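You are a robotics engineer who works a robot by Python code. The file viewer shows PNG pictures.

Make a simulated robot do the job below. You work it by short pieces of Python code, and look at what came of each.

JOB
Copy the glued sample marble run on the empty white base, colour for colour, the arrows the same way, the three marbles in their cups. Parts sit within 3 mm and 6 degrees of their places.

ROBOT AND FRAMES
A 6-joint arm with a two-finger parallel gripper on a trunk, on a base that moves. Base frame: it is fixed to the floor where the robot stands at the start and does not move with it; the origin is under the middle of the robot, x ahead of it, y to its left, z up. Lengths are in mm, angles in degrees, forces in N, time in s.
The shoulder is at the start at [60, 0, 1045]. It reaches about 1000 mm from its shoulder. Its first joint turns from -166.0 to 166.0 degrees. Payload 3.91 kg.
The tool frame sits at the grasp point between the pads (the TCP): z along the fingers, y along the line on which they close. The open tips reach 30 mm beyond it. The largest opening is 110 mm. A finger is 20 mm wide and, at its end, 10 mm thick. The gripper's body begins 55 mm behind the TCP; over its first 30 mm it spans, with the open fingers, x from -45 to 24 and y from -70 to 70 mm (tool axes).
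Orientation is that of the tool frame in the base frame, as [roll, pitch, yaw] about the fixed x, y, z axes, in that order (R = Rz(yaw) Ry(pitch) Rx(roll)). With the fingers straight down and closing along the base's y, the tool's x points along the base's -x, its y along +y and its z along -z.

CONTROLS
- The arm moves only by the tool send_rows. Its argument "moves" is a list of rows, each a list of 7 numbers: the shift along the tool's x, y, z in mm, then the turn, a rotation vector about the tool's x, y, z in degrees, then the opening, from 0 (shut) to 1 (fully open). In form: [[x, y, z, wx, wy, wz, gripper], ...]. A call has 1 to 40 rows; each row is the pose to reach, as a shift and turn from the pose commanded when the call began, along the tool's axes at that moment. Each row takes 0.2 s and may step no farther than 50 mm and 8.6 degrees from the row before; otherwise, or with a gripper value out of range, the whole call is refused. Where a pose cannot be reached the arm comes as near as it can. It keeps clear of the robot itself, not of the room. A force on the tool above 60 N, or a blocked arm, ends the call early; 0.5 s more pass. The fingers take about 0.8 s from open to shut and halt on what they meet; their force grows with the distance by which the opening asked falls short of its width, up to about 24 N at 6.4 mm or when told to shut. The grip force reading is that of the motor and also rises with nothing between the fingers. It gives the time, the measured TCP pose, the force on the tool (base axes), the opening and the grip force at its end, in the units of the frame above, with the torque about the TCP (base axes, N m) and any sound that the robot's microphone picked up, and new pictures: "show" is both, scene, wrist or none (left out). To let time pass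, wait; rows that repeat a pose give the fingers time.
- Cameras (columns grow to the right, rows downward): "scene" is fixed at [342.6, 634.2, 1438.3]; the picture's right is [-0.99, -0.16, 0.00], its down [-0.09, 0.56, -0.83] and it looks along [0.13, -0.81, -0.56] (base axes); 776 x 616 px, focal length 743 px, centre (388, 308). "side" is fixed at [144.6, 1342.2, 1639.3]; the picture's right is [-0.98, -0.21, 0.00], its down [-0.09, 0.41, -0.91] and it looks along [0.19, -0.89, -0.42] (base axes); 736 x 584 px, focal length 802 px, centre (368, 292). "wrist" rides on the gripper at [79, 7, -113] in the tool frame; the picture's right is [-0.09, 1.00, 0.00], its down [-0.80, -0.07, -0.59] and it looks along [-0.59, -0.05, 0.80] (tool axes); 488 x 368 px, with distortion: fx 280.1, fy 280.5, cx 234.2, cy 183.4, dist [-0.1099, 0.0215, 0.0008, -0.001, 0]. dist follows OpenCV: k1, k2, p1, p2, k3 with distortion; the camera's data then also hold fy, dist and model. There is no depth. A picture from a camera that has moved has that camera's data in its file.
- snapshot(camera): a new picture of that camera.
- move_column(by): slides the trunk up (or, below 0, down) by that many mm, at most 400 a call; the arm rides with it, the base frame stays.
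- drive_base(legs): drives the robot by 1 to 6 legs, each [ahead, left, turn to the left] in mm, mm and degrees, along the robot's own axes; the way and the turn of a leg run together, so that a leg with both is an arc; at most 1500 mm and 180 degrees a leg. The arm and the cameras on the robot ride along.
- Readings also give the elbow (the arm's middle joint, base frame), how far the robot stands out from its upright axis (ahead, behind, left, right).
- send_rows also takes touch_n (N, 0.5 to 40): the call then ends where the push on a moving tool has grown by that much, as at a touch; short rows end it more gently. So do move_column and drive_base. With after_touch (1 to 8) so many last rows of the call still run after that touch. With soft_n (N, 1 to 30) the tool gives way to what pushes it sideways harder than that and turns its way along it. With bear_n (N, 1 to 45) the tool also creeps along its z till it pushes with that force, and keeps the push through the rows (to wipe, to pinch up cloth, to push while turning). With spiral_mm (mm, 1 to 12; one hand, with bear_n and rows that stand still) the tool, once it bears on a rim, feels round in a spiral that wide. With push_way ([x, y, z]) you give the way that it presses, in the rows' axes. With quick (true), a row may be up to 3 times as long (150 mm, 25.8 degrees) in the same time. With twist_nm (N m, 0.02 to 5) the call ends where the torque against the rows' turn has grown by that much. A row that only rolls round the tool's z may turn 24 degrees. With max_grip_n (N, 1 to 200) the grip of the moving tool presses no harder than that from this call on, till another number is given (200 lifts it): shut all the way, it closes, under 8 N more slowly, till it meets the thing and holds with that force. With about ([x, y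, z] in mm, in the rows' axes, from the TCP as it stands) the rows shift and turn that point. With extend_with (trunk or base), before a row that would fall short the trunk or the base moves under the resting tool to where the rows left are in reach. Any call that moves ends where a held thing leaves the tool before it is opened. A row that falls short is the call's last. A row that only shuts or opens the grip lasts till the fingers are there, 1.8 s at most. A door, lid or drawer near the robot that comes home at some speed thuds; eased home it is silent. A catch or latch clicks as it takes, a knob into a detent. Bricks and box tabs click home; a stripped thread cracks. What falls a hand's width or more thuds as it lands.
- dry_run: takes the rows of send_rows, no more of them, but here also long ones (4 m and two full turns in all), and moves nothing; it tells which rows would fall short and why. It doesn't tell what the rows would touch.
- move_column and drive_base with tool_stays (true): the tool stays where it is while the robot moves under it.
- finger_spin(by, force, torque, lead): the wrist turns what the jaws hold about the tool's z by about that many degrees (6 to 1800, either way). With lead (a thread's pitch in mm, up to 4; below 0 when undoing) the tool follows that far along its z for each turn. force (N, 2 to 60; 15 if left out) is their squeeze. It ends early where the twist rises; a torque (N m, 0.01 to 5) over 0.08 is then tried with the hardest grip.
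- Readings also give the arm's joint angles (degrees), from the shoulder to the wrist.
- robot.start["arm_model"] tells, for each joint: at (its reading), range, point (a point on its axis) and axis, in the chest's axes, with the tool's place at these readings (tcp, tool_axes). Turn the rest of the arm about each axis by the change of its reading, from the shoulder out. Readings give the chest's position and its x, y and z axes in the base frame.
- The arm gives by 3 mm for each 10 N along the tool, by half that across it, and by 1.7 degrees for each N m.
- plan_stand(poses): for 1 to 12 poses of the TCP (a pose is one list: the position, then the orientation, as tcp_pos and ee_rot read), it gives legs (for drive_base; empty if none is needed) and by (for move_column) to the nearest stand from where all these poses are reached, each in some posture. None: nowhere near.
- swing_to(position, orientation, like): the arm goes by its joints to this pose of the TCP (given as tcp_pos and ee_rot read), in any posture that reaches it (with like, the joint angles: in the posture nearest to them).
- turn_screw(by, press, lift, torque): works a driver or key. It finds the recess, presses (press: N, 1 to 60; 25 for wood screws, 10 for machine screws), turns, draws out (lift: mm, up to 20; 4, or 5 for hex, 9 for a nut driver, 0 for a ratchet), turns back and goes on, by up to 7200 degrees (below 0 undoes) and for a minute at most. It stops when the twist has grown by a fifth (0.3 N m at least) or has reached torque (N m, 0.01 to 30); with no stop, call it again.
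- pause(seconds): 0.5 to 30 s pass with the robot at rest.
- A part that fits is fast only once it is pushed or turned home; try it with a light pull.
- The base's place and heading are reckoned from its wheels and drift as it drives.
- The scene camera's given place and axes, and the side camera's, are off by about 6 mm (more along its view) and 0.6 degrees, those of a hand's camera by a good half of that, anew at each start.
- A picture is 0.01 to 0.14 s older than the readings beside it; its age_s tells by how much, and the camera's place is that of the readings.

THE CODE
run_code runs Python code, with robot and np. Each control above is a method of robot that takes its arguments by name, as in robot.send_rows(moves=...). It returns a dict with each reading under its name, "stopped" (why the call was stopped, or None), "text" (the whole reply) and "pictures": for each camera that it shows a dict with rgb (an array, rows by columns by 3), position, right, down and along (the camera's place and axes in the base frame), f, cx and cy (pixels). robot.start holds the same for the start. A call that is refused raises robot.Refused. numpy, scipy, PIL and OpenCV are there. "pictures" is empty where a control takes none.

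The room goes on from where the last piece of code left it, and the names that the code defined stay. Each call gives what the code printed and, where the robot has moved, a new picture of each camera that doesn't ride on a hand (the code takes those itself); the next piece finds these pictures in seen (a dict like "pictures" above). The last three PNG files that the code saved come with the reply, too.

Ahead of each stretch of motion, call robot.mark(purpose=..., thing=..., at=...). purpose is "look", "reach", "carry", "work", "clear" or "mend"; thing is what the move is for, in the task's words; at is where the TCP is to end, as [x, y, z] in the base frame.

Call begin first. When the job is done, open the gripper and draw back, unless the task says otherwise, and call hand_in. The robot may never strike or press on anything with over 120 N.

Request:
begin()

```text
The code runs in /workdir/runs/start0.
t: 0.0
tcp_pos: [133.8, -321.8, 1136.4]
ee_rot: [-179.9, 0.1, 179.9]
wrist_force: [-0.6, -0.2, 0.3]
moment: [0.02, 0.01, -0.01]
opening: 110.2
finger_force: 0.1
joint angles: [65.6, 4.6, 0.0, 99.3, 0.0, 76.1, -65.6]
elbow: [55.6, 15.5, 1479.7]
trunk travel left (down, up): [-460.0, 80.0]
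robot x, y, heading: [2.6, -1.9, 0.1]
stands out: [280.0, 280.0, 280.0, 391.0]
chest position: [-0.7, 0.1, 1045.6]
chest axes: [[1.0, 0.0, 0.0003], [0.0, 1.0, 0.0007], [-0.0003, -0.0007, 1.0]]
at 0 s; pictures: scene, side
```

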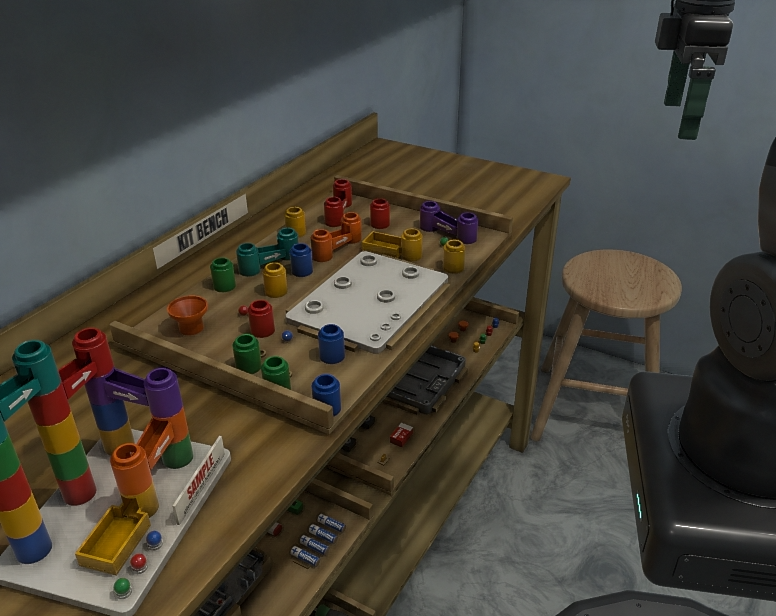

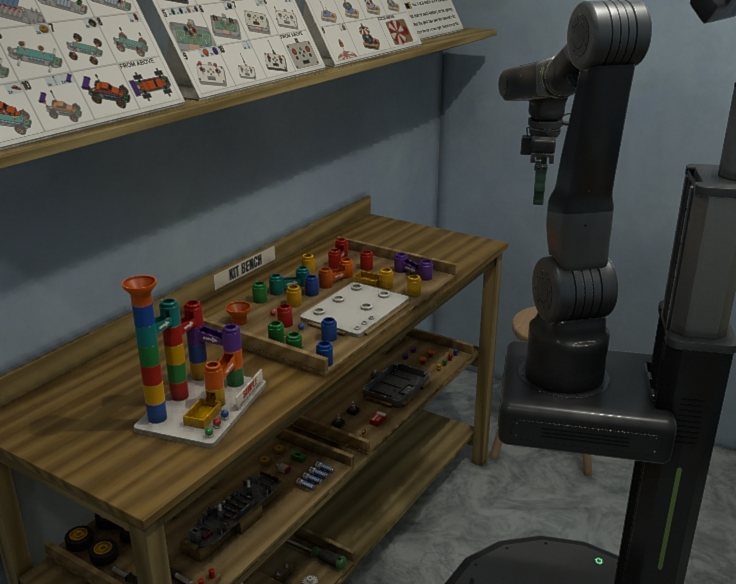

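```python
import numpy as np, cv2
from PIL import Image
print(robot.start.keys())
print(robot.start['arm_model'])
P=robot.start['pictures']
for k,v in P.items():
    print(k,{a:b for a,b in v.items() if a!='rgb'})
def crop(img,x0,y0,x1,y1,s,name):
    im=Image.fromarray(img[y0:y1,x0:x1]).resize(((x1-x0)*s,(y1-y0)*s),Image.LANCZOS); im.save(name)
crop(P['scene']['rgb'],100,160,530,440,3,'a.png')
crop(P['scene']['rgb'],0,310,260,616,4,'b.png')
crop(P['side']['rgb'],100,260,290,460,6,'c.png')
print([m for m in dir(robot) if not m.startswith('_')])
```

```text
dict_keys(['stopped', 'text', 't', 'tcp_pos', 'ee_rot', 'wrist_force', 'moment', 'opening', 'finger_force', 'joint angles', 'elbow', 'trunk travel left (down, up)', 'robot x, y, heading', 'stands out', 'chest position', 'chest axes', 'pictures', 'arm_model'])
{'at': [65.59, 4.57, 0.0, 99.29, -0.02, 76.13, -65.55], 'range': [[-164.0, 164.0], [-84.0, 118.0], [0.0, 0.0], [2.0, 152.0], [-164.0, 164.0], [-115.0, 115.0], [-172.0, 172.0]], 'point': [[60.3, 0.6, -179.9], [60.3, 0.7, 0.1], [64.6, -8.6, 128.7], [54.0, 15.2, 432.7], [95.2, -75.8, 356.6], [134.2, -319.2, 298.1], [134.1, -319.2, 228.1]], 'axis': [[-0.0003, -0.0007, -1.0], [0.9106, 0.4132, -0.0006], [0.0, 0.0, 0.0], [0.9106, 0.4132, -0.0006], [0.4011, -0.8843, -0.2391], [0.9106, 0.4133, -0.0008], [-0.0005, -0.001, -1.0]], 'slides': [False, False, False, False, False, False, False], 'tcp': [134.1, -319.4, 93.1], 'tool_axes': [[-1.0, 0.0006, 0.0005], [0.0006, 1.0, -0.001], [-0.0005, -0.001, -1.0]]}
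scene {'position': array([ 342.6,  634.2, 1438.3]), 'right': array([-0.9869, -0.1616,  0.    ]), 'down': array([-0.0912,  0.5571, -0.8255]), 'along': array([ 0.1334, -0.8146, -0.5645]), 'f': 742.6, 'cx': 388.0, 'cy': 308.0, 'age_s': 0.066}
wrist {'position': array([  54.3, -313.8, 1250.9]), 'right': array([8.860e-02, 9.961e-01, 9.000e-04]), 'down': array([ 0.8006, -0.0718,  0.5949]), 'along': array([ 0.5925, -0.052 , -0.8039]), 'f': 280.1, 'cx': 234.2, 'cy': 183.4, 'fy': 280.5, 'dist': array([-0.1099,  0.0215,  0.0008, -0.001 ,  0.    ]), 'model': 'radial', 'age_s': 0.044}
side {'position': array([ 144.6, 1342.2, 1639.3]), 'right': array([-0.9774, -0.2113,  0.    ]), 'down': array([-0.0888,  0.4107, -0.9075]), 'along': array([ 0.1917, -0.887 , -0.4201]), 'f': 802.3, 'cx': 368.0, 'cy': 292.0, 'age_s': 0.077}
['Refused', 'start']
at 0 s; pictures: a.png, b.png, c.png
```

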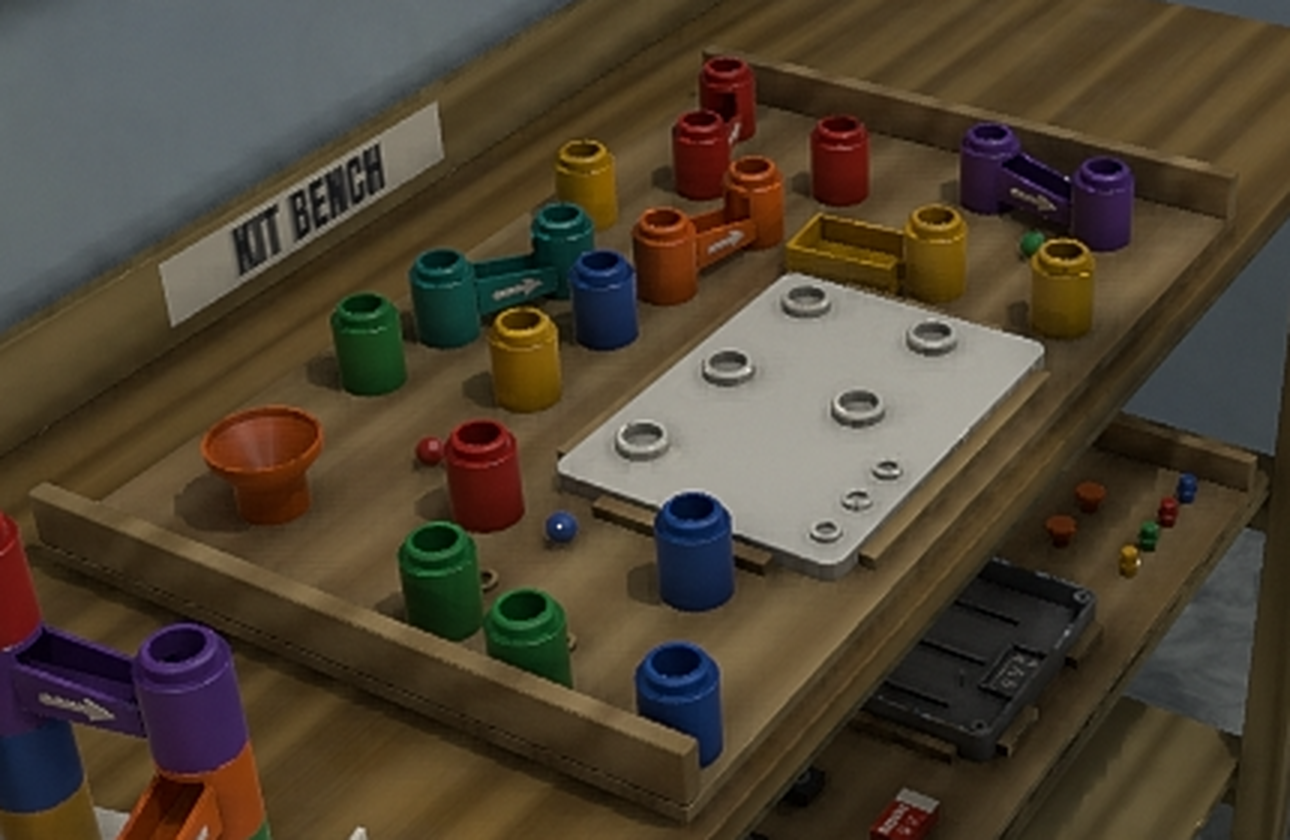

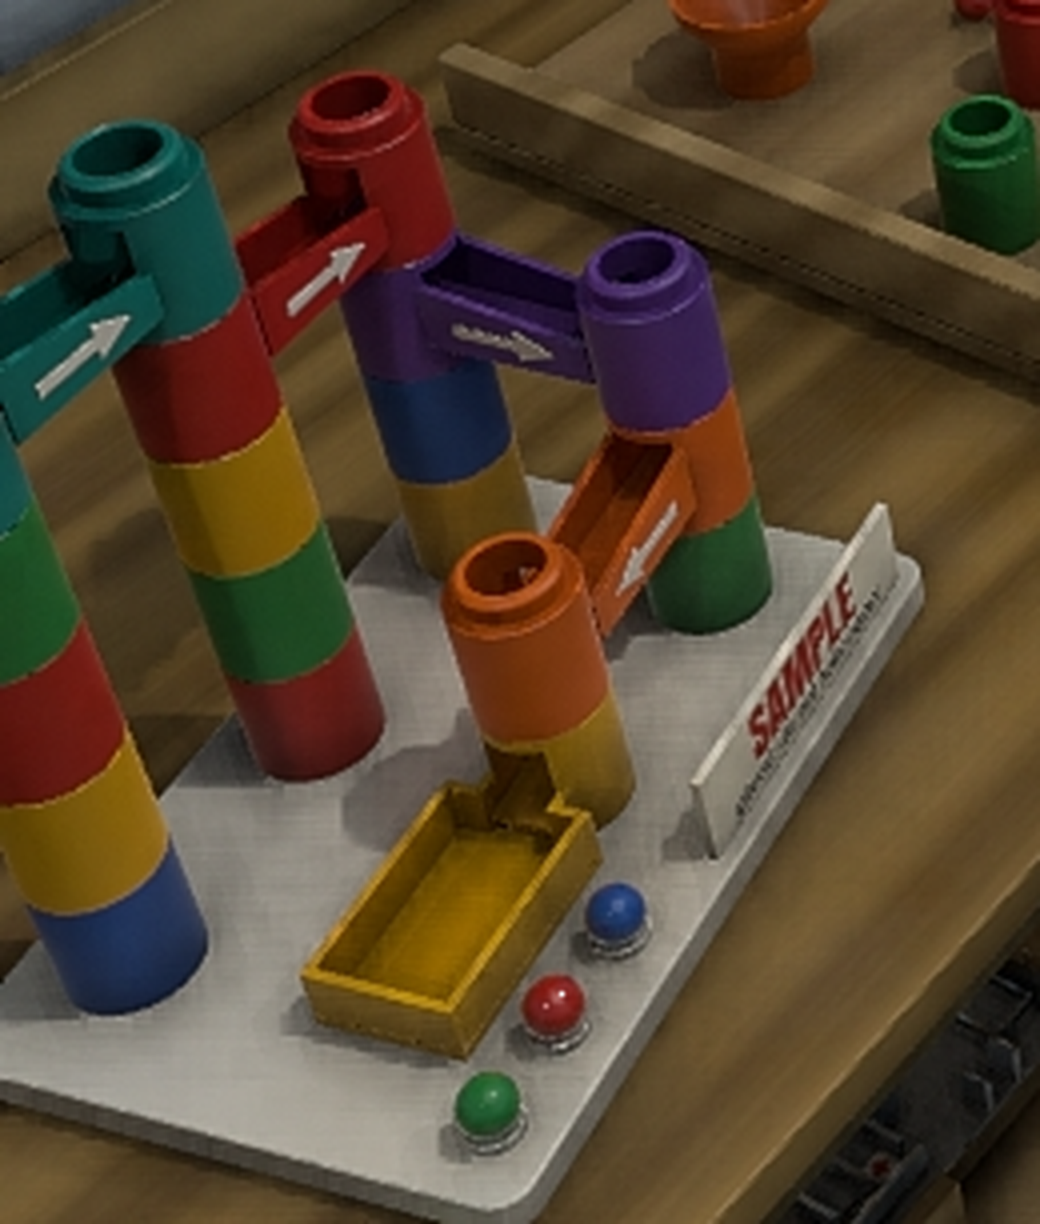

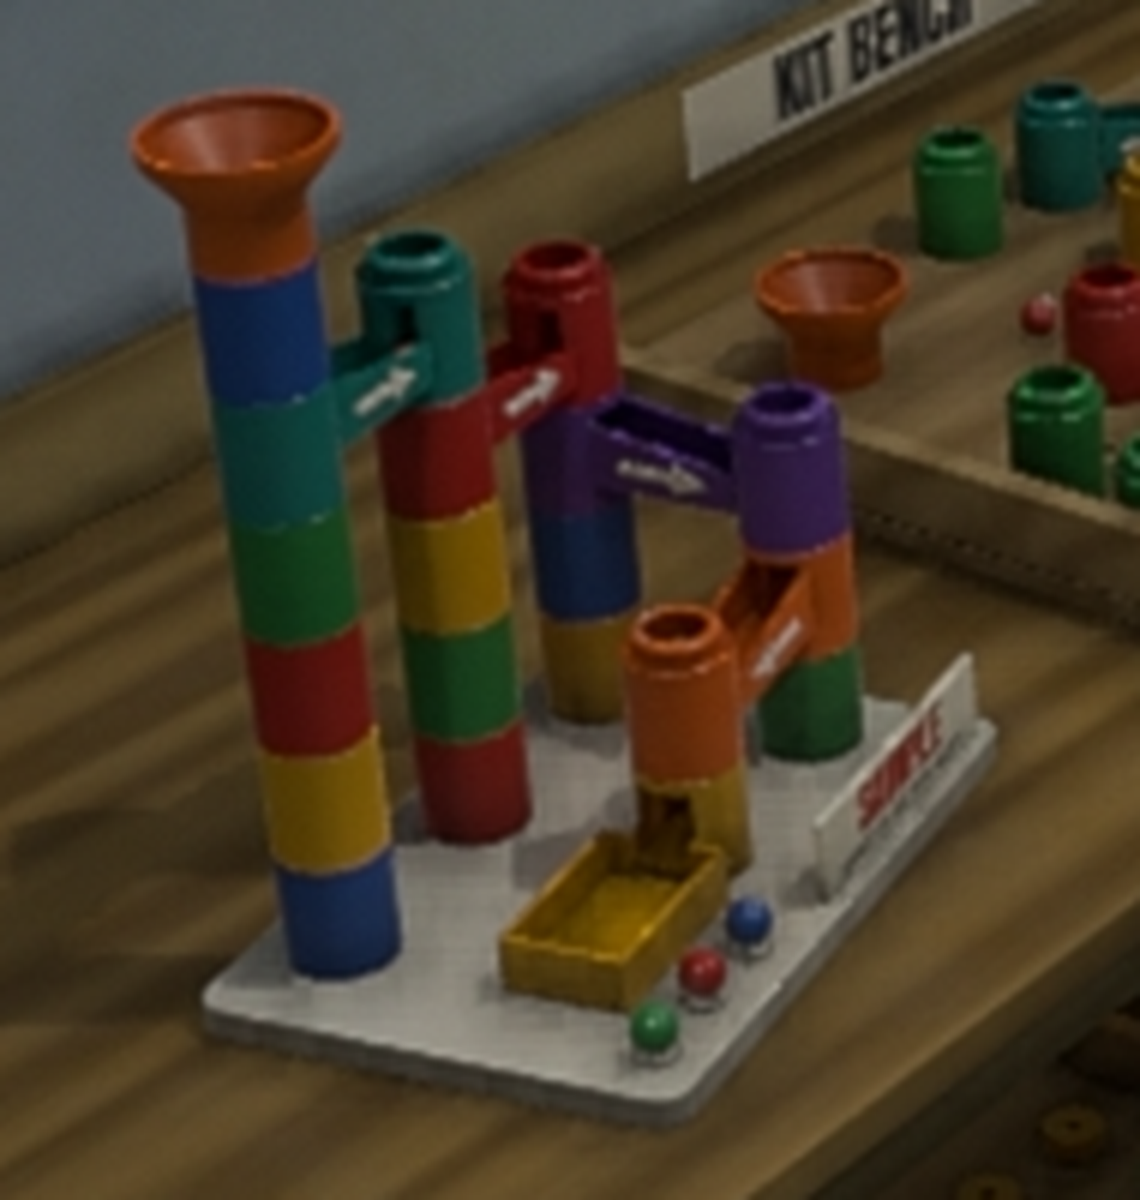

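```python
crop(P['side']['rgb'],215,225,455,385,6,'a.png')
crop(P['wrist']['rgb'],0,0,488,368,2,'b.png')
crop(P['scene']['rgb'],270,170,520,370,6,'c.png')
print(robot.start['text'])
```

```text
t: 0.0
tcp_pos: [133.8, -321.8, 1136.4]
ee_rot: [-179.9, 0.1, 179.9]
wrist_force: [-0.6, -0.2, 0.3]
moment: [0.02, 0.01, -0.01]
opening: 110.2
finger_force: 0.1
joint angles: [65.6, 4.6, 0.0, 99.3, 0.0, 76.1, -65.6]
elbow: [55.6, 15.5, 1479.7]
trunk travel left (down, up): [-460.0, 80.0]
robot x, y, heading: [2.6, -1.9, 0.1]
stands out: [280.0, 280.0, 280.0, 391.0]
chest position: [-0.7, 0.1, 1045.6]
chest axes: [[1.0, 0.0, 0.0003], [0.0, 1.0, 0.0007], [-0.0003, -0.0007, 1.0]]
at 0 s; pictures: a.png, b.png, c.png
```

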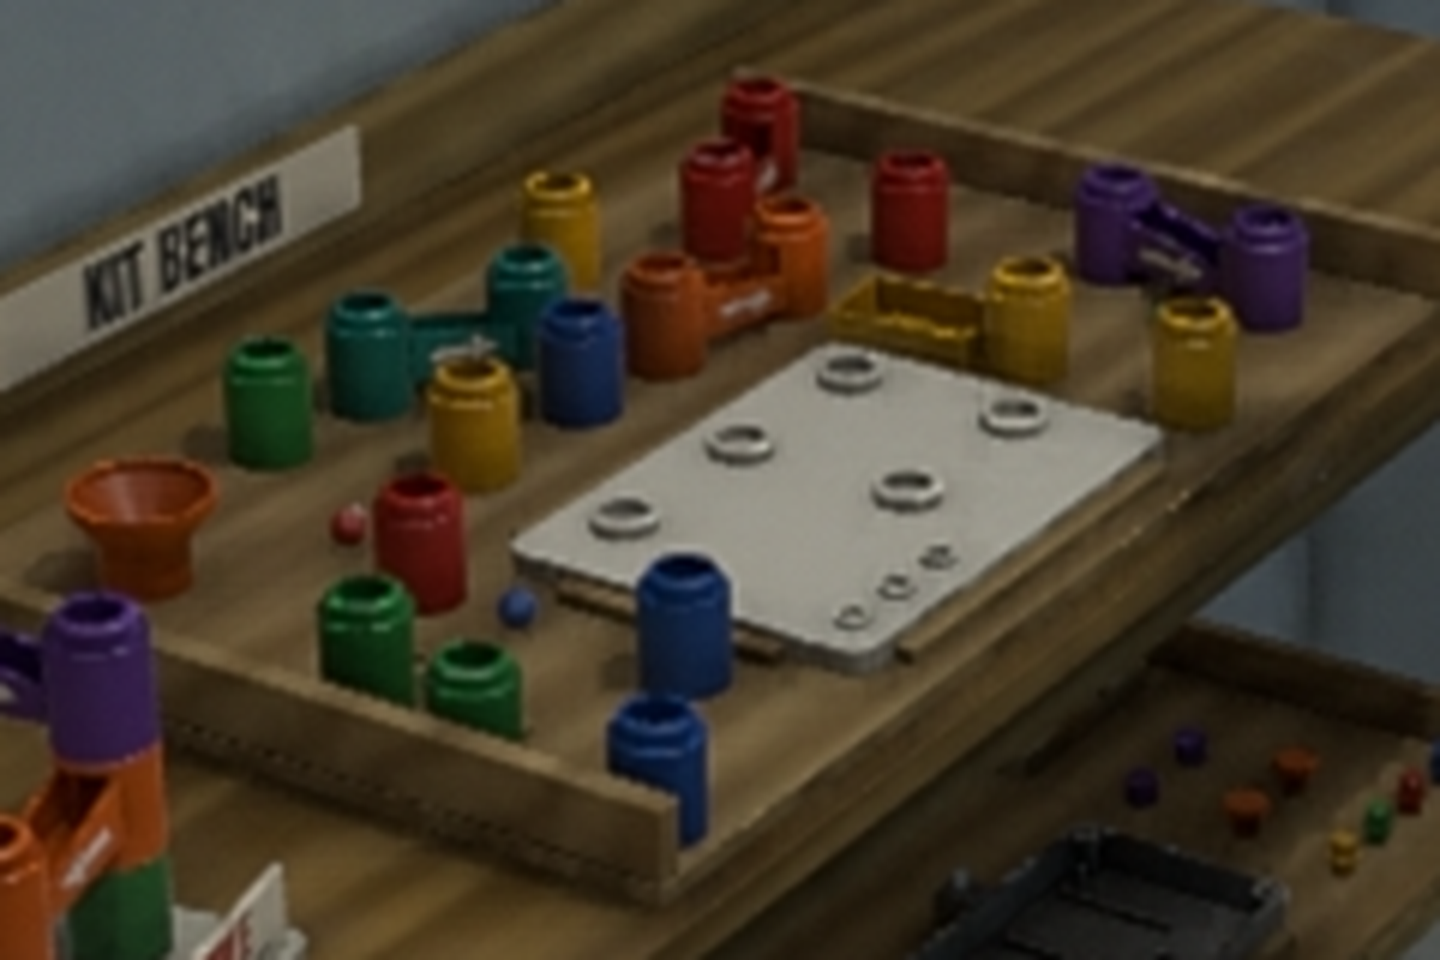

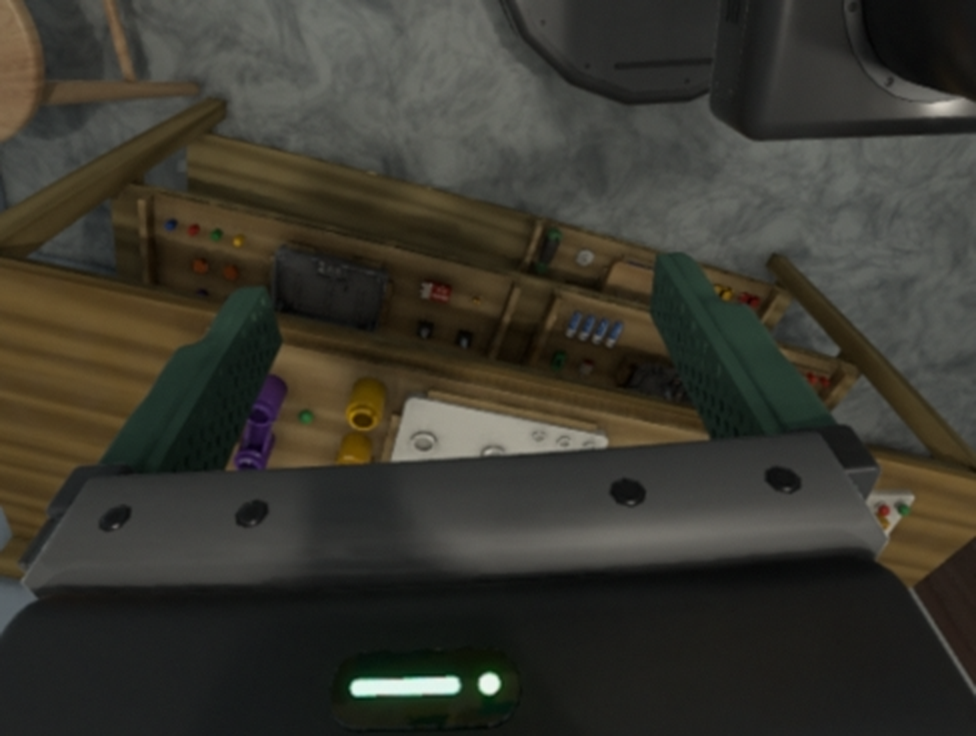

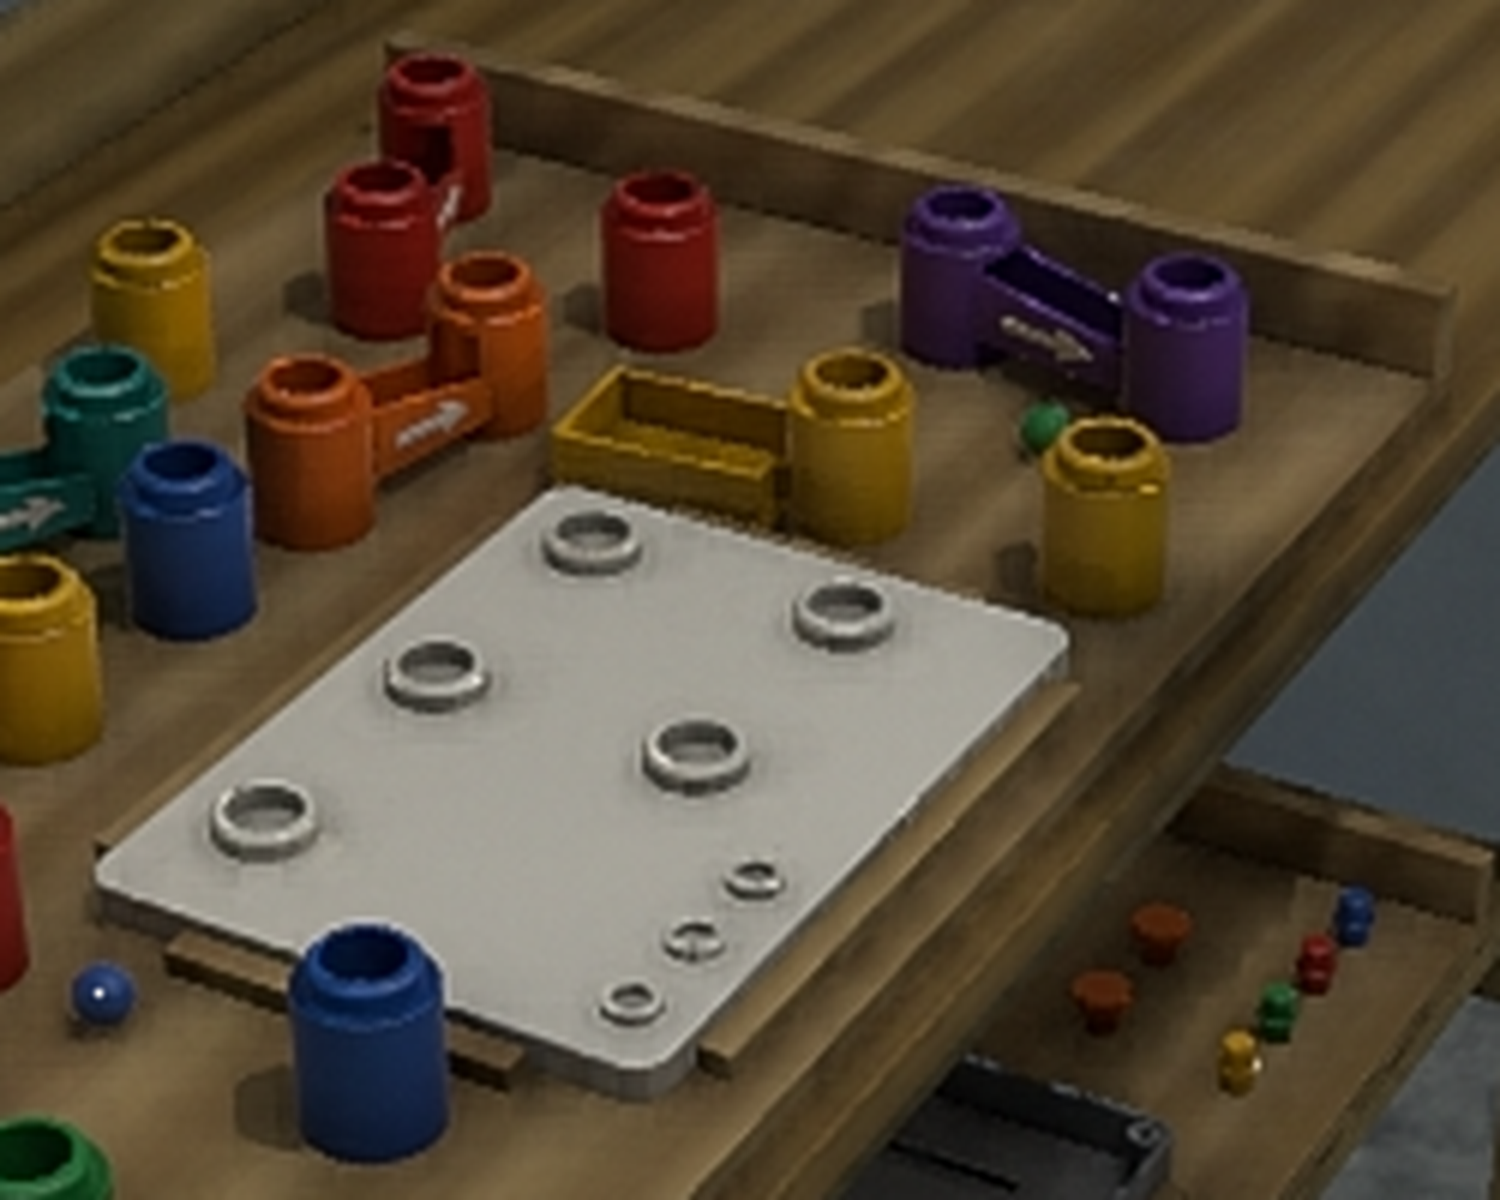

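```python
from scipy.spatial.transform import Rotation as Rot
from scipy.optimize import least_squares
def camR(c): return np.array([c['right'],c['down'],c['along']],float)  # rows
def ray(c,u,v):
    if 'dist' in c and c.get('dist') is not None:
        K=np.array([[c['f'],0,c['cx']],[0,c['fy'],c['cy']],[0,0,1]])
        p=cv2.undistortPointsIter(np.array([[[u,v]]],float),K,np.array(c['dist'],float),None,None,(cv2.TERM_CRITERIA_COUNT|cv2.TERM_CRITERIA_EPS,50,1e-9))[0,0]
        d=np.array([p[0],p[1],1.])
    else: d=np.array([(u-c['cx'])/c['f'],(v-c['cy'])/c['f'],1.])
    d=camR(c).T@d
    return np.array(c['position'],float),d/np.linalg.norm(d)
def proj(c,X):
    X=np.atleast_2d(X); q=(X-np.array(c['position']))@camR(c).T
    x=q[:,0]/q[:,2]; y=q[:,1]/q[:,2]
    if 'dist' in c and c.get('dist') is not None:
        k1,k2,p1,p2,k3=c['dist']; r2=x*x+y*y; g=1+k1*r2+k2*r2*r2+k3*r2**3
        xd=x*g+2*p1*x*y+p2*(r2+2*x*x); yd=y*g+p1*(r2+2*y*y)+2*p2*x*y
        return np.c_[c['f']*xd+c['cx'],c['fy']*yd+c['cy']]
    return np.c_[c['f']*x+c['cx'],c['f']*y+c['cy']]
def tri(rays):
    A=np.zeros((3,3));b=np.zeros(3)
    for o,d in rays:
        M=np.eye(3)-np.outer(d,d);A+=M;b+=M@o
    X=np.linalg.solve(A,b)
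    return X,[np.linalg.norm((np.eye(3)-np.outer(d,d))@(X-o)) for o,d in rays]
def onz(c,u,v,z):
    o,d=ray(c,u,v); return o+d*(z-o[2])/d[2]
sc=lambda x,y:(270+x/6,170+y/6)
sa=lambda x,y:(100+x/3,160+y/3)
sd=lambda x,y:(215+x/6,225+y/6)
pts={'A':(sc(264,811),sd(624,512)),'B':(sc(436,667),sd(740,439)),'C':(sc(592,533),sd(850,368)),'D':(sc(843,604),sd(1014,411)),'E':(sc(696,745),sd(908,485)),
'cupB':(sc(755,876),sd(938,556)),'cupR':(sc(694,937),sd(896,587)),'cupG':(sc(632,998),sd(853,616)),
'redE':(sc(435,72),sd(759,90)),'redS':(sc(381,178),sd(718,152)),'r1':(sc(660,189),sd(909,162)),'purS':(sc(959,204),sd(1115,179)),'purE':(sc(1188,274),sd(1265,219)),
'tray':(sc(852,370),sd(1029,270)),'y1':(sc(1107,440),sd(1195,309)),'orS':(sc(308,376),sd(663,266)),'orE':(sc(487,271),sd(790,210)),'y2':(sc(148,240),sd(559,184)),
'teE':(sc(104,365),sd(526,257)),'b1':(sc(184,461),sd(580,311)),'b2':(sc(366,955),sd(683,568)),
'teS':(sa(441,262),sd(365,303)),'g1':(sa(365,305),sd(267,350)),'y3':(sa(523,320),sd(473,372)),'r2':(sa(482,433),sd(420,487)),'g2':(sa(438,537),sd(366,590)),'g3':(sa(526,605),sd(474,657)),'b3':(sa(677,659),sd(657,711)),
'fun':(sa(262,438),sd(142,492)),'mR':(sa(430,451),sd(348,525)),'mB':(sc(103,994),sd(518,607))}
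for k,(a,b) in pts.items():
    X,e=tri([ray(P['scene'],*a),ray(P['side'],*b)])
    print(k,X.round(1),np.round(e,1))
```

```text
A [ 586.3 -197.8  854.5] [2.4 2.4]
B [ 557.1 -256.   860.7] [1.9 1.9]
C [ 528.5 -314.1  867.2] [1.1 1.1]
D [ 462.1 -301.6  860.7] [0.1 0.1]
E [ 489.4 -239.5  856. ] [0.9 0.9]
cupB [ 468.8 -197.4  849.3] [1.1 1.1]
cupR [ 479.6 -175.4  846.4] [1.2 1.2]
cupG [ 489.7 -150.9  845.8] [1.4 1.4]
redE [ 596.6 -449.   926.3] [1.9 1.9]
redS [ 602.5 -405.   915.5] [2.2 2.2]
r1 [ 528.3 -418.2  912.1] [0.5 0.5]
purS [ 452.1 -460.6  893.7] [0.6 0.6]
purE [ 387.3 -437.3  890.5] [1.5 1.5]
tray [ 468.6 -362.5  893.3] [0.1 0.1]
y1 [ 400.8 -345.1  889.6] [1.3 1.3]
orS [ 605.8 -331.1  896. ] [2.5 2.5]
orE [ 569.4 -386.2  900.6] [1.2 1.2]
y2 [ 660.6 -378.7  906.4] [3.3 3.3]
teE [ 662.3 -337.   891.6] [3.7 3.7]
b1 [ 629.3 -295.1  889.7] [2.7 2.7]
b2 [ 542.  -116.5  876.3] [2.2 2.2]
teS [ 710.7 -284.   889. ] [4.7 4.7]
g1 [ 742.2 -257.6  877.1] [4.8 4.8]
y3 [ 656.5 -245.   883. ] [3.6 3.6]
r2 [ 650.2 -157.8  876.4] [3.5 3.5]
g2 [648.9 -89.3 868.7] [3.3 3.3]
g3 [597.9 -50.  868.6] [2.8 2.8]
b3 [527.6 -25.5 869.2] [1.8 1.8]
fun [ 759.8 -163.2  859.3] [4.1 4.1]
mR [ 689.1 -188.1  842. ] [3.9 3.9]
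mB [ 609.9 -139.2  841.7] [2.6 2.6]
at 0 s; pictures: none, as the robot has not moved
```

```python
crop(P['wrist']['rgb'],100,170,320,250,7,'a.png')
crop(P['scene']['rgb'],640,20,750,150,8,'b.png')
crop(P['side']['rgb'],505,130,575,215,10,'c.png')
S0=robot.start
def Rof(rpy): return Rot.from_euler('xyz',rpy,degrees=True).as_matrix()
T=np.array(S0['tcp_pos']);R=Rof(S0['ee_rot'])
for sy in(-1,1):
    X=T+R@np.array([0,sy*60,30.])
    print(X,proj(P['scene'],X),proj(P['side'],X),proj(P['wrist'],X))
c=P['wrist'];print(R.T@(c['position']-T), camR(c)@R)
```

```text
[ 133.74736599 -381.85226807 1106.50481093] [[666.58265585 102.54959416]] [[539.77909226 189.54967014]] [[133.38179337 154.57218841]]
[ 133.95717062 -261.85263425 1106.29537184] [[680.78936142 135.94472174]] [[538.41377803 207.05247322]] [[334.55777031 138.9114972 ]]
[  79.31388034    7.66114023 -114.6521492 ] [[-0.08686278  0.9962503  -0.00248718]
 [-0.80176117 -0.07143833 -0.59337779]
 [-0.59118588 -0.04956086  0.80502077]]
at 0 s; pictures: a.png, b.png, c.png
```

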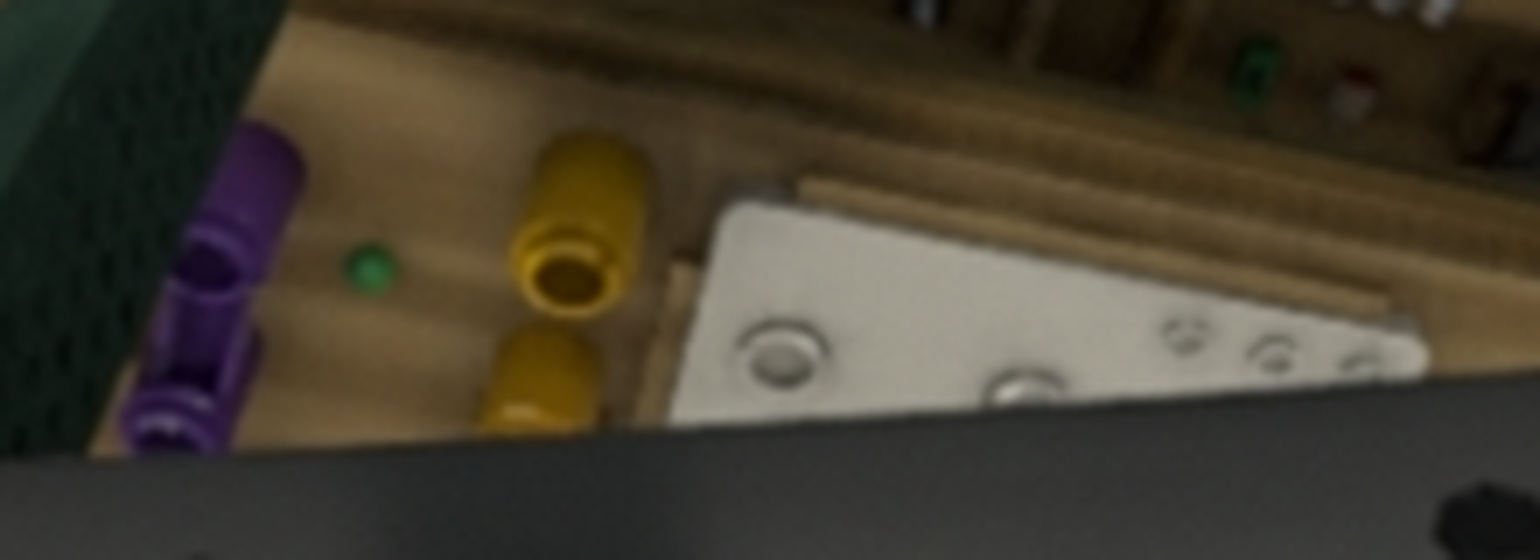

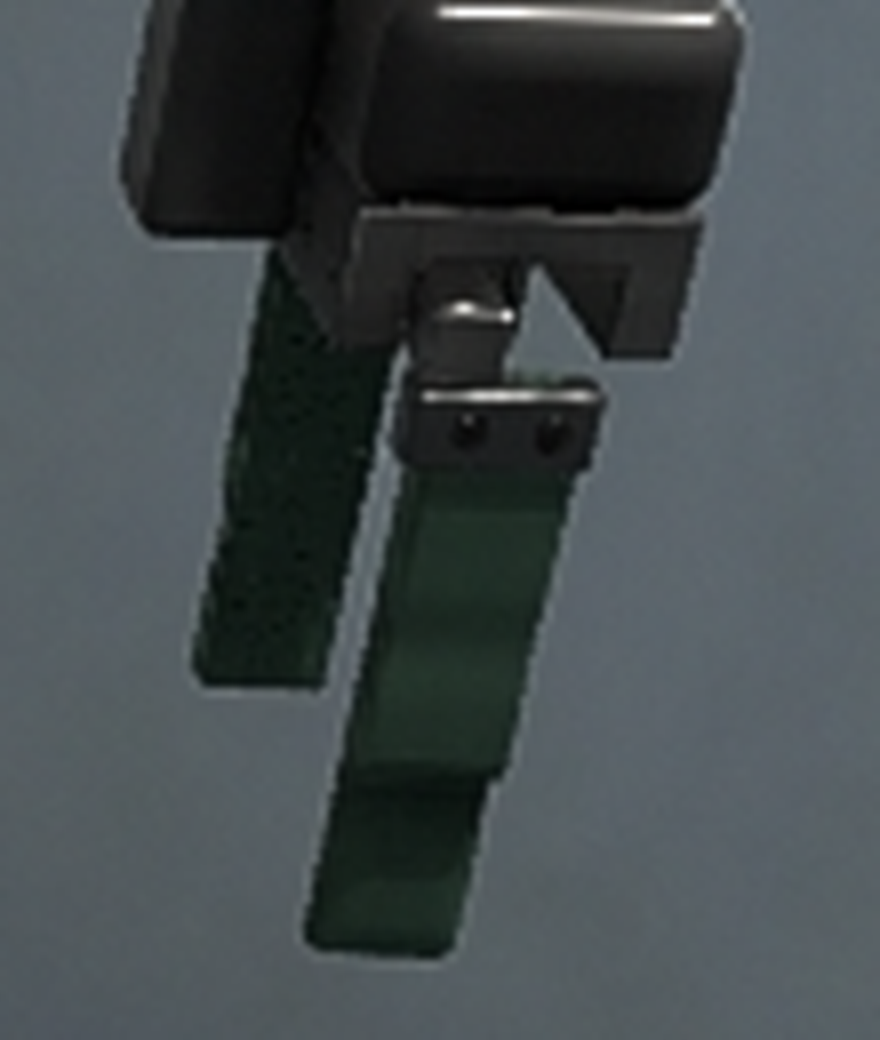

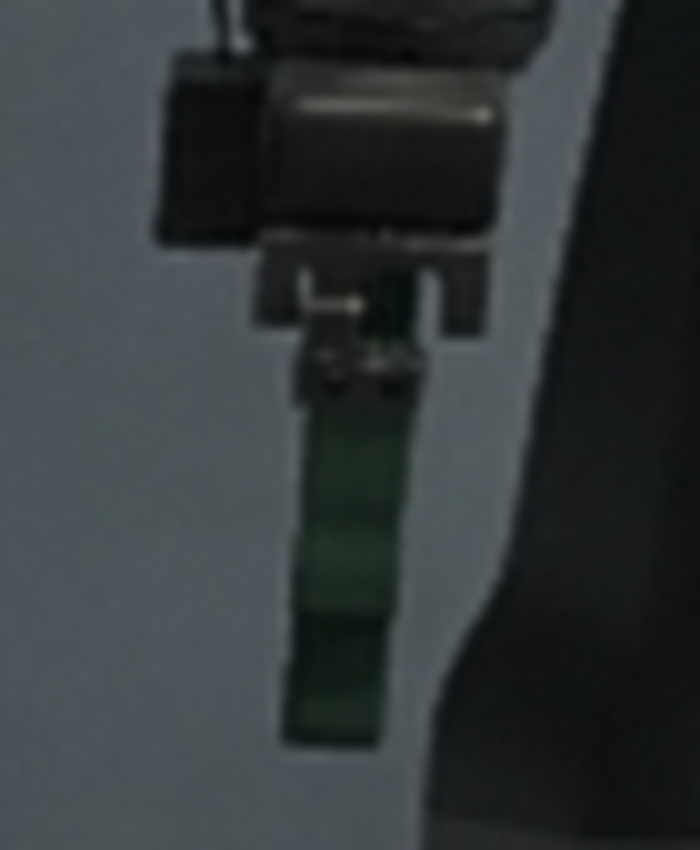

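```python
sw=lambda x,y:(100+x/7,170+y/7)
obs=[]
for k,(a,b) in pts.items():
    obs+= [('scene',k,a),('side',k,b)]
for k,p in {'D':sw(783,359),'E':sw(1027,402),'cupB':sw(1187,337),'cupR':sw(1274,357),'y1':sw(570,281),'purE':sw(205,264),'mG':sw(371,269)}.items(): obs.append(('wrist',k,p))
obs.append(('scene','mG',sc(1047,428)))
sb=lambda x,y:(x/4,310+y/4); se=lambda x,y:(100+x/6,260+y/6)
for k,(a,b) in {'sBt':(sb(121,157),se(414,245)),'sCt':(sb(350,98),se(558,256)),'sDt':(sb(639,259),se(785,398)),'sEt':(sb(508,565),se(675,624)),'smB':(sb(615,911),se(748,919)),'smR':(sb(553,1004),se(702,971)),'smG':(sb(489,1103),se(654,1026))}.items():
    obs+=[('scene',k,a),('side',k,b)]
obs+=[('wrist','smR',(442,255.5)),('wrist','smG',(451.5,255))]
known=[('scene',T+R@np.array([0,-55,30.]),(672.5,105.9)),('scene',T+R@np.array([0,65,30.]),(687.5,139.1)),('side',T+R@np.array([0,65,30.]),(538.2,204.6))]
names=sorted({o[1] for o in obs})
grp={}
for k in names:
    grp[k]={'A':'stud','B':'stud','C':'stud','D':'stud','E':'stud','cupB':'cup','cupR':'cup','cupG':'cup','fun':'fun','mR':'m','mB':'m','mG':'m','smB':'sm','smR':'sm','smG':'sm'}.get(k,k if k[0]=='s' else 'top')
gs=sorted(set(grp.values()))
def adj(c,d):
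    c2=dict(c); Rr=Rot.from_rotvec(np.radians(d[3:6])).as_matrix()
    c2['position']=np.array(c['position'])+d[:3]
    for a in('right','down','along'): c2[a]=Rr@np.array(c[a])
    return c2
cn=['scene','side','wrist']
def unpack(x):
    C={n:adj(P[n],x[6*i:6*i+6]) for i,n in enumerate(cn)}
    z=dict(zip(gs,x[18:18+len(gs)])); xy=x[18+len(gs):].reshape(-1,2)
    return C,{k:np.r_[xy[i],z[grp[k]]] for i,k in enumerate(names)}
def res(x):
    C,X=unpack(x); r=[]
    for c,k,p in obs: r+=list((proj(C[c],X[k])[0]-p)/0.4)
    for c,Y,p in known: r+=list((proj(C[c],Y)[0]-p)/1.0)
    for i,s in enumerate([1,1,.55]): r+=list(x[6*i:6*i+3]/(5*s))+list(x[6*i+3:6*i+6]/(.5*s))
    return np.array(r)
x0=np.r_[np.zeros(18),np.full(len(gs),860.),np.tile([550,-200],len(names))]
s=least_squares(res,x0,loss='soft_l1');C0,X0=unpack(s.x)
print(s.x[:18].round(2).reshape(3,6),np.sqrt(np.mean(s.fun**2)))
for k in names: print(k,X0[k].round(1))
for a,b in['AB','BC','CD','DE']: print(a,b,np.linalg.norm(X0[a]-X0[b]))
for a,b in[('redS','redE'),('purS','purE'),('orS','orE'),('teS','teE')]: print(a,np.linalg.norm(X0[a]-X0[b]))
```

```text
[[ 1.15 -4.68 -1.88 -0.15 -0.21  0.22]
 [ 0.72  2.94 -0.64  0.16  0.07 -0.04]
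 [-0.72  0.87 -0.54  0.15  0.02  0.11]] 0.3786535590185684
A [ 611.5 -275.3  806. ]
B [ 583.3 -349.3  806. ]
C [ 555.4 -425.2  806. ]
D [ 480.6 -398.1  806. ]
E [ 508.3 -322.7  806. ]
b1 [ 662.8 -396.1  835.2]
b2 [ 561.3 -179.1  835.2]
b3 [543.  -71.7 835.2]
cupB [ 485.  -271.   802.7]
cupG [ 506.  -215.8  802.7]
cupR [ 495.6 -243.1  802.7]
fun [ 785.2 -212.1  827.5]
g1 [ 774.7 -330.2  835.2]
g2 [ 670.1 -138.1  835.2]
g3 [616.4 -96.7 835.2]
mB [ 633.8 -203.8  797.8]
mG [ 437.8 -521.1  797.8]
mR [ 718.1 -256.2  797.8]
orE [ 604.1 -520.1  835.2]
orS [ 641.  -448.8  835.2]
purE [ 400.8 -551.9  835.2]
purS [ 472.5 -585.8  835.2]
r1 [ 563.9 -582.4  835.2]
r2 [ 676.3 -222.9  835.2]
redE [ 649.7 -653.9  835.2]
redS [ 649.4 -576.2  835.2]
sBt [783.5 120.2 998.6]
sCt [776.2  39.4 958.6]
sDt [698.   45.5 917.5]
sEt [707.7 123.5 876.1]
smB [672.  168.7 800.5]
smG [678.3 228.3 800.5]
smR [675.4 198.5 800.5]
teE [ 699.8 -445.9  835.2]
teS [ 749.8 -381.3  835.2]
tray [ 489.9 -476.9  835.2]
y1 [ 415.2 -448.5  835.2]
y2 [ 708.5 -524.5  835.2]
y3 [ 687.4 -328.4  835.2]
A B 79.23177910939826
B C 80.83660980534897
C D 79.52529288696357
D E 80.29737166955064
redS 77.72891878361858
purS 79.2978788291622
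orS 80.29898507329835
teS 81.69640408266689
at 0 s; pictures: none, as the robot has not moved
```

```python
u=(X0['A']-X0['C']);u/=np.linalg.norm(u);n=np.array([u[1],-u[0],0])
print('u',u,np.degrees(np.arctan2(u[1],u[0])))
un=lambda X:(round(float(X@u)),round(float(X@n)),round(float(X[2])))
for nm,p in {'edge1':(570,180),'edge2':(330,440),'back':(378,138)}.items():
    X=onz(C0['scene'],*p,783);print(nm,X.round(),un(X))
for nm,p in {'edge1':(507,243),'edge2':(143,520),'back':(370,214)}.items():
    X=onz(C0['side'],*p,783);print(nm,X.round(),un(X))
# shelf front edge: level line along u
for z in(1250,1300,1350,1400):
    print(z,[un(onz(C0['side'],*p,z)) for p in[(0,155),(494,30),(445,52)]])
for z in(0,):
    for p in[(535,440),(655,400),(521,450)]:
        X=onz(C0['scene'],*p,z);print('foot',X.round(),un(X))
for z in (550,600,650): print('seat',onz(C0['scene'],621,283,z).round())
poses=[[*X0[k][:2],845,180,0,160] for k in['redE','y2','g1','fun','b3','y1','purS','teS']]+[[611,-275,1130,180,0,160],[485,-271,835,180,0,160]]
r=robot.plan_stand(poses=[[float(a) for a in p] for p in poses]);print(r['text'])
# sample tray direction
for nm,(a,b) in {'farL':(sb(449,786),se(607,833)),'farR':(sb(590,812),se(722,851)),'nearL':(sb(306,973),se(502,936)),'nearR':(sb(453,1004),se(622,958))}.items():
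    print(nm,[ (onz(C0['scene'],*a,z)).round(1) for z in(810,)],onz(C0['side'],*b,810).round(1))
```

```text
u [0.35058286 0.93653172 0.        ] 69.47703044170075
edge1 [ 207. -851.  783.] (-724, 493, 783)
edge2 [528. -20. 783.] (167, 501, 783)
back [  646. -1020.   783.] (-729, 963, 783)
edge1 [ 208. -863.  783.] (-735, 497, 783)
edge2 [698. 453. 783.] (669, 495, 783)
back [  649. -1024.   783.] (-732, 967, 783)
1250 [(477, 989, 1250), (-1645, 988, 1250), (-1050, 887, 1250)]
1300 [(584, 818, 1300), (-1265, 818, 1300), (-747, 730, 1300)]
1350 [(691, 648, 1350), (-885, 648, 1350), (-443, 572, 1350)]
1400 [(798, 478, 1400), (-504, 477, 1400), (-139, 415, 1400)]
foot [ 197. -888.    0.] (-763, 495, 0)
foot [ -147. -1111.     0.] (-1092, 252, 0)
foot [ 233. -844.    0.] (-708, 514, 0)
seat [  66. -839.  550.]
seat [  81. -756.  600.]
seat [  97. -673.  650.]
legs: [[150.0, -225.0, 0.0]]
by: 0.0
farL [array([728.9, 144. , 810. ])] [727.6 145.2 810. ]
farR [array([687.5, 146.2, 810. ])] [688.1 147.4 810. ]
nearL [array([736.3, 206.5, 810. ])] [736.  206.4 810. ]
nearR [array([695.2, 209.1, 810. ])] [695.5 209.7 810. ]
at 0 s; pictures: scene, side
```

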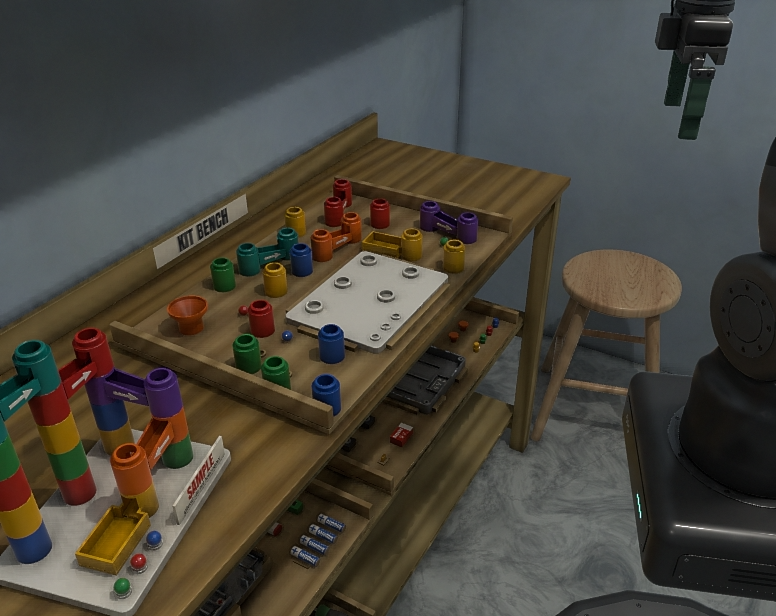

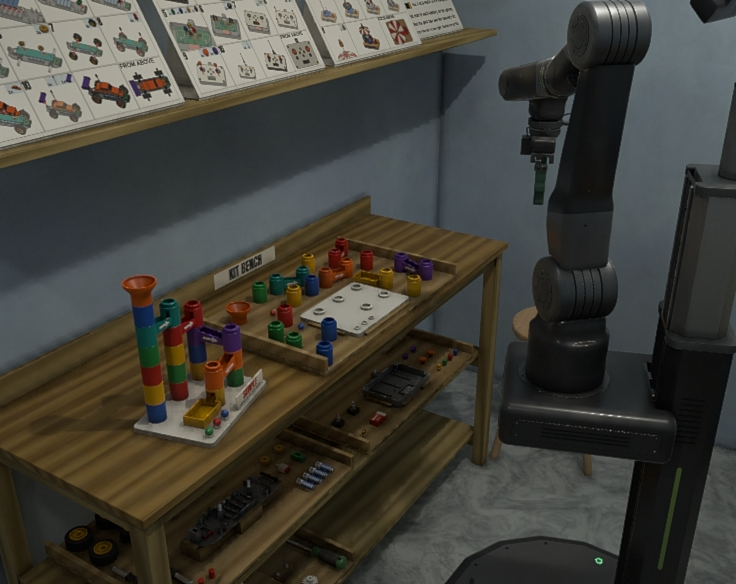

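```python
g=lambda im,ga=0.6:(255*(im/255.)**ga).astype(np.uint8)
crop(g(P['side']['rgb']),340,0,560,130,6,'a.png')
crop(g(P['side']['rgb']),0,0,736,400,2,'b.png')
crop(g(P['scene']['rgb']),0,0,776,330,2,'c.png')
```

```text
at 0 s; pictures: a.png, b.png, c.png
```

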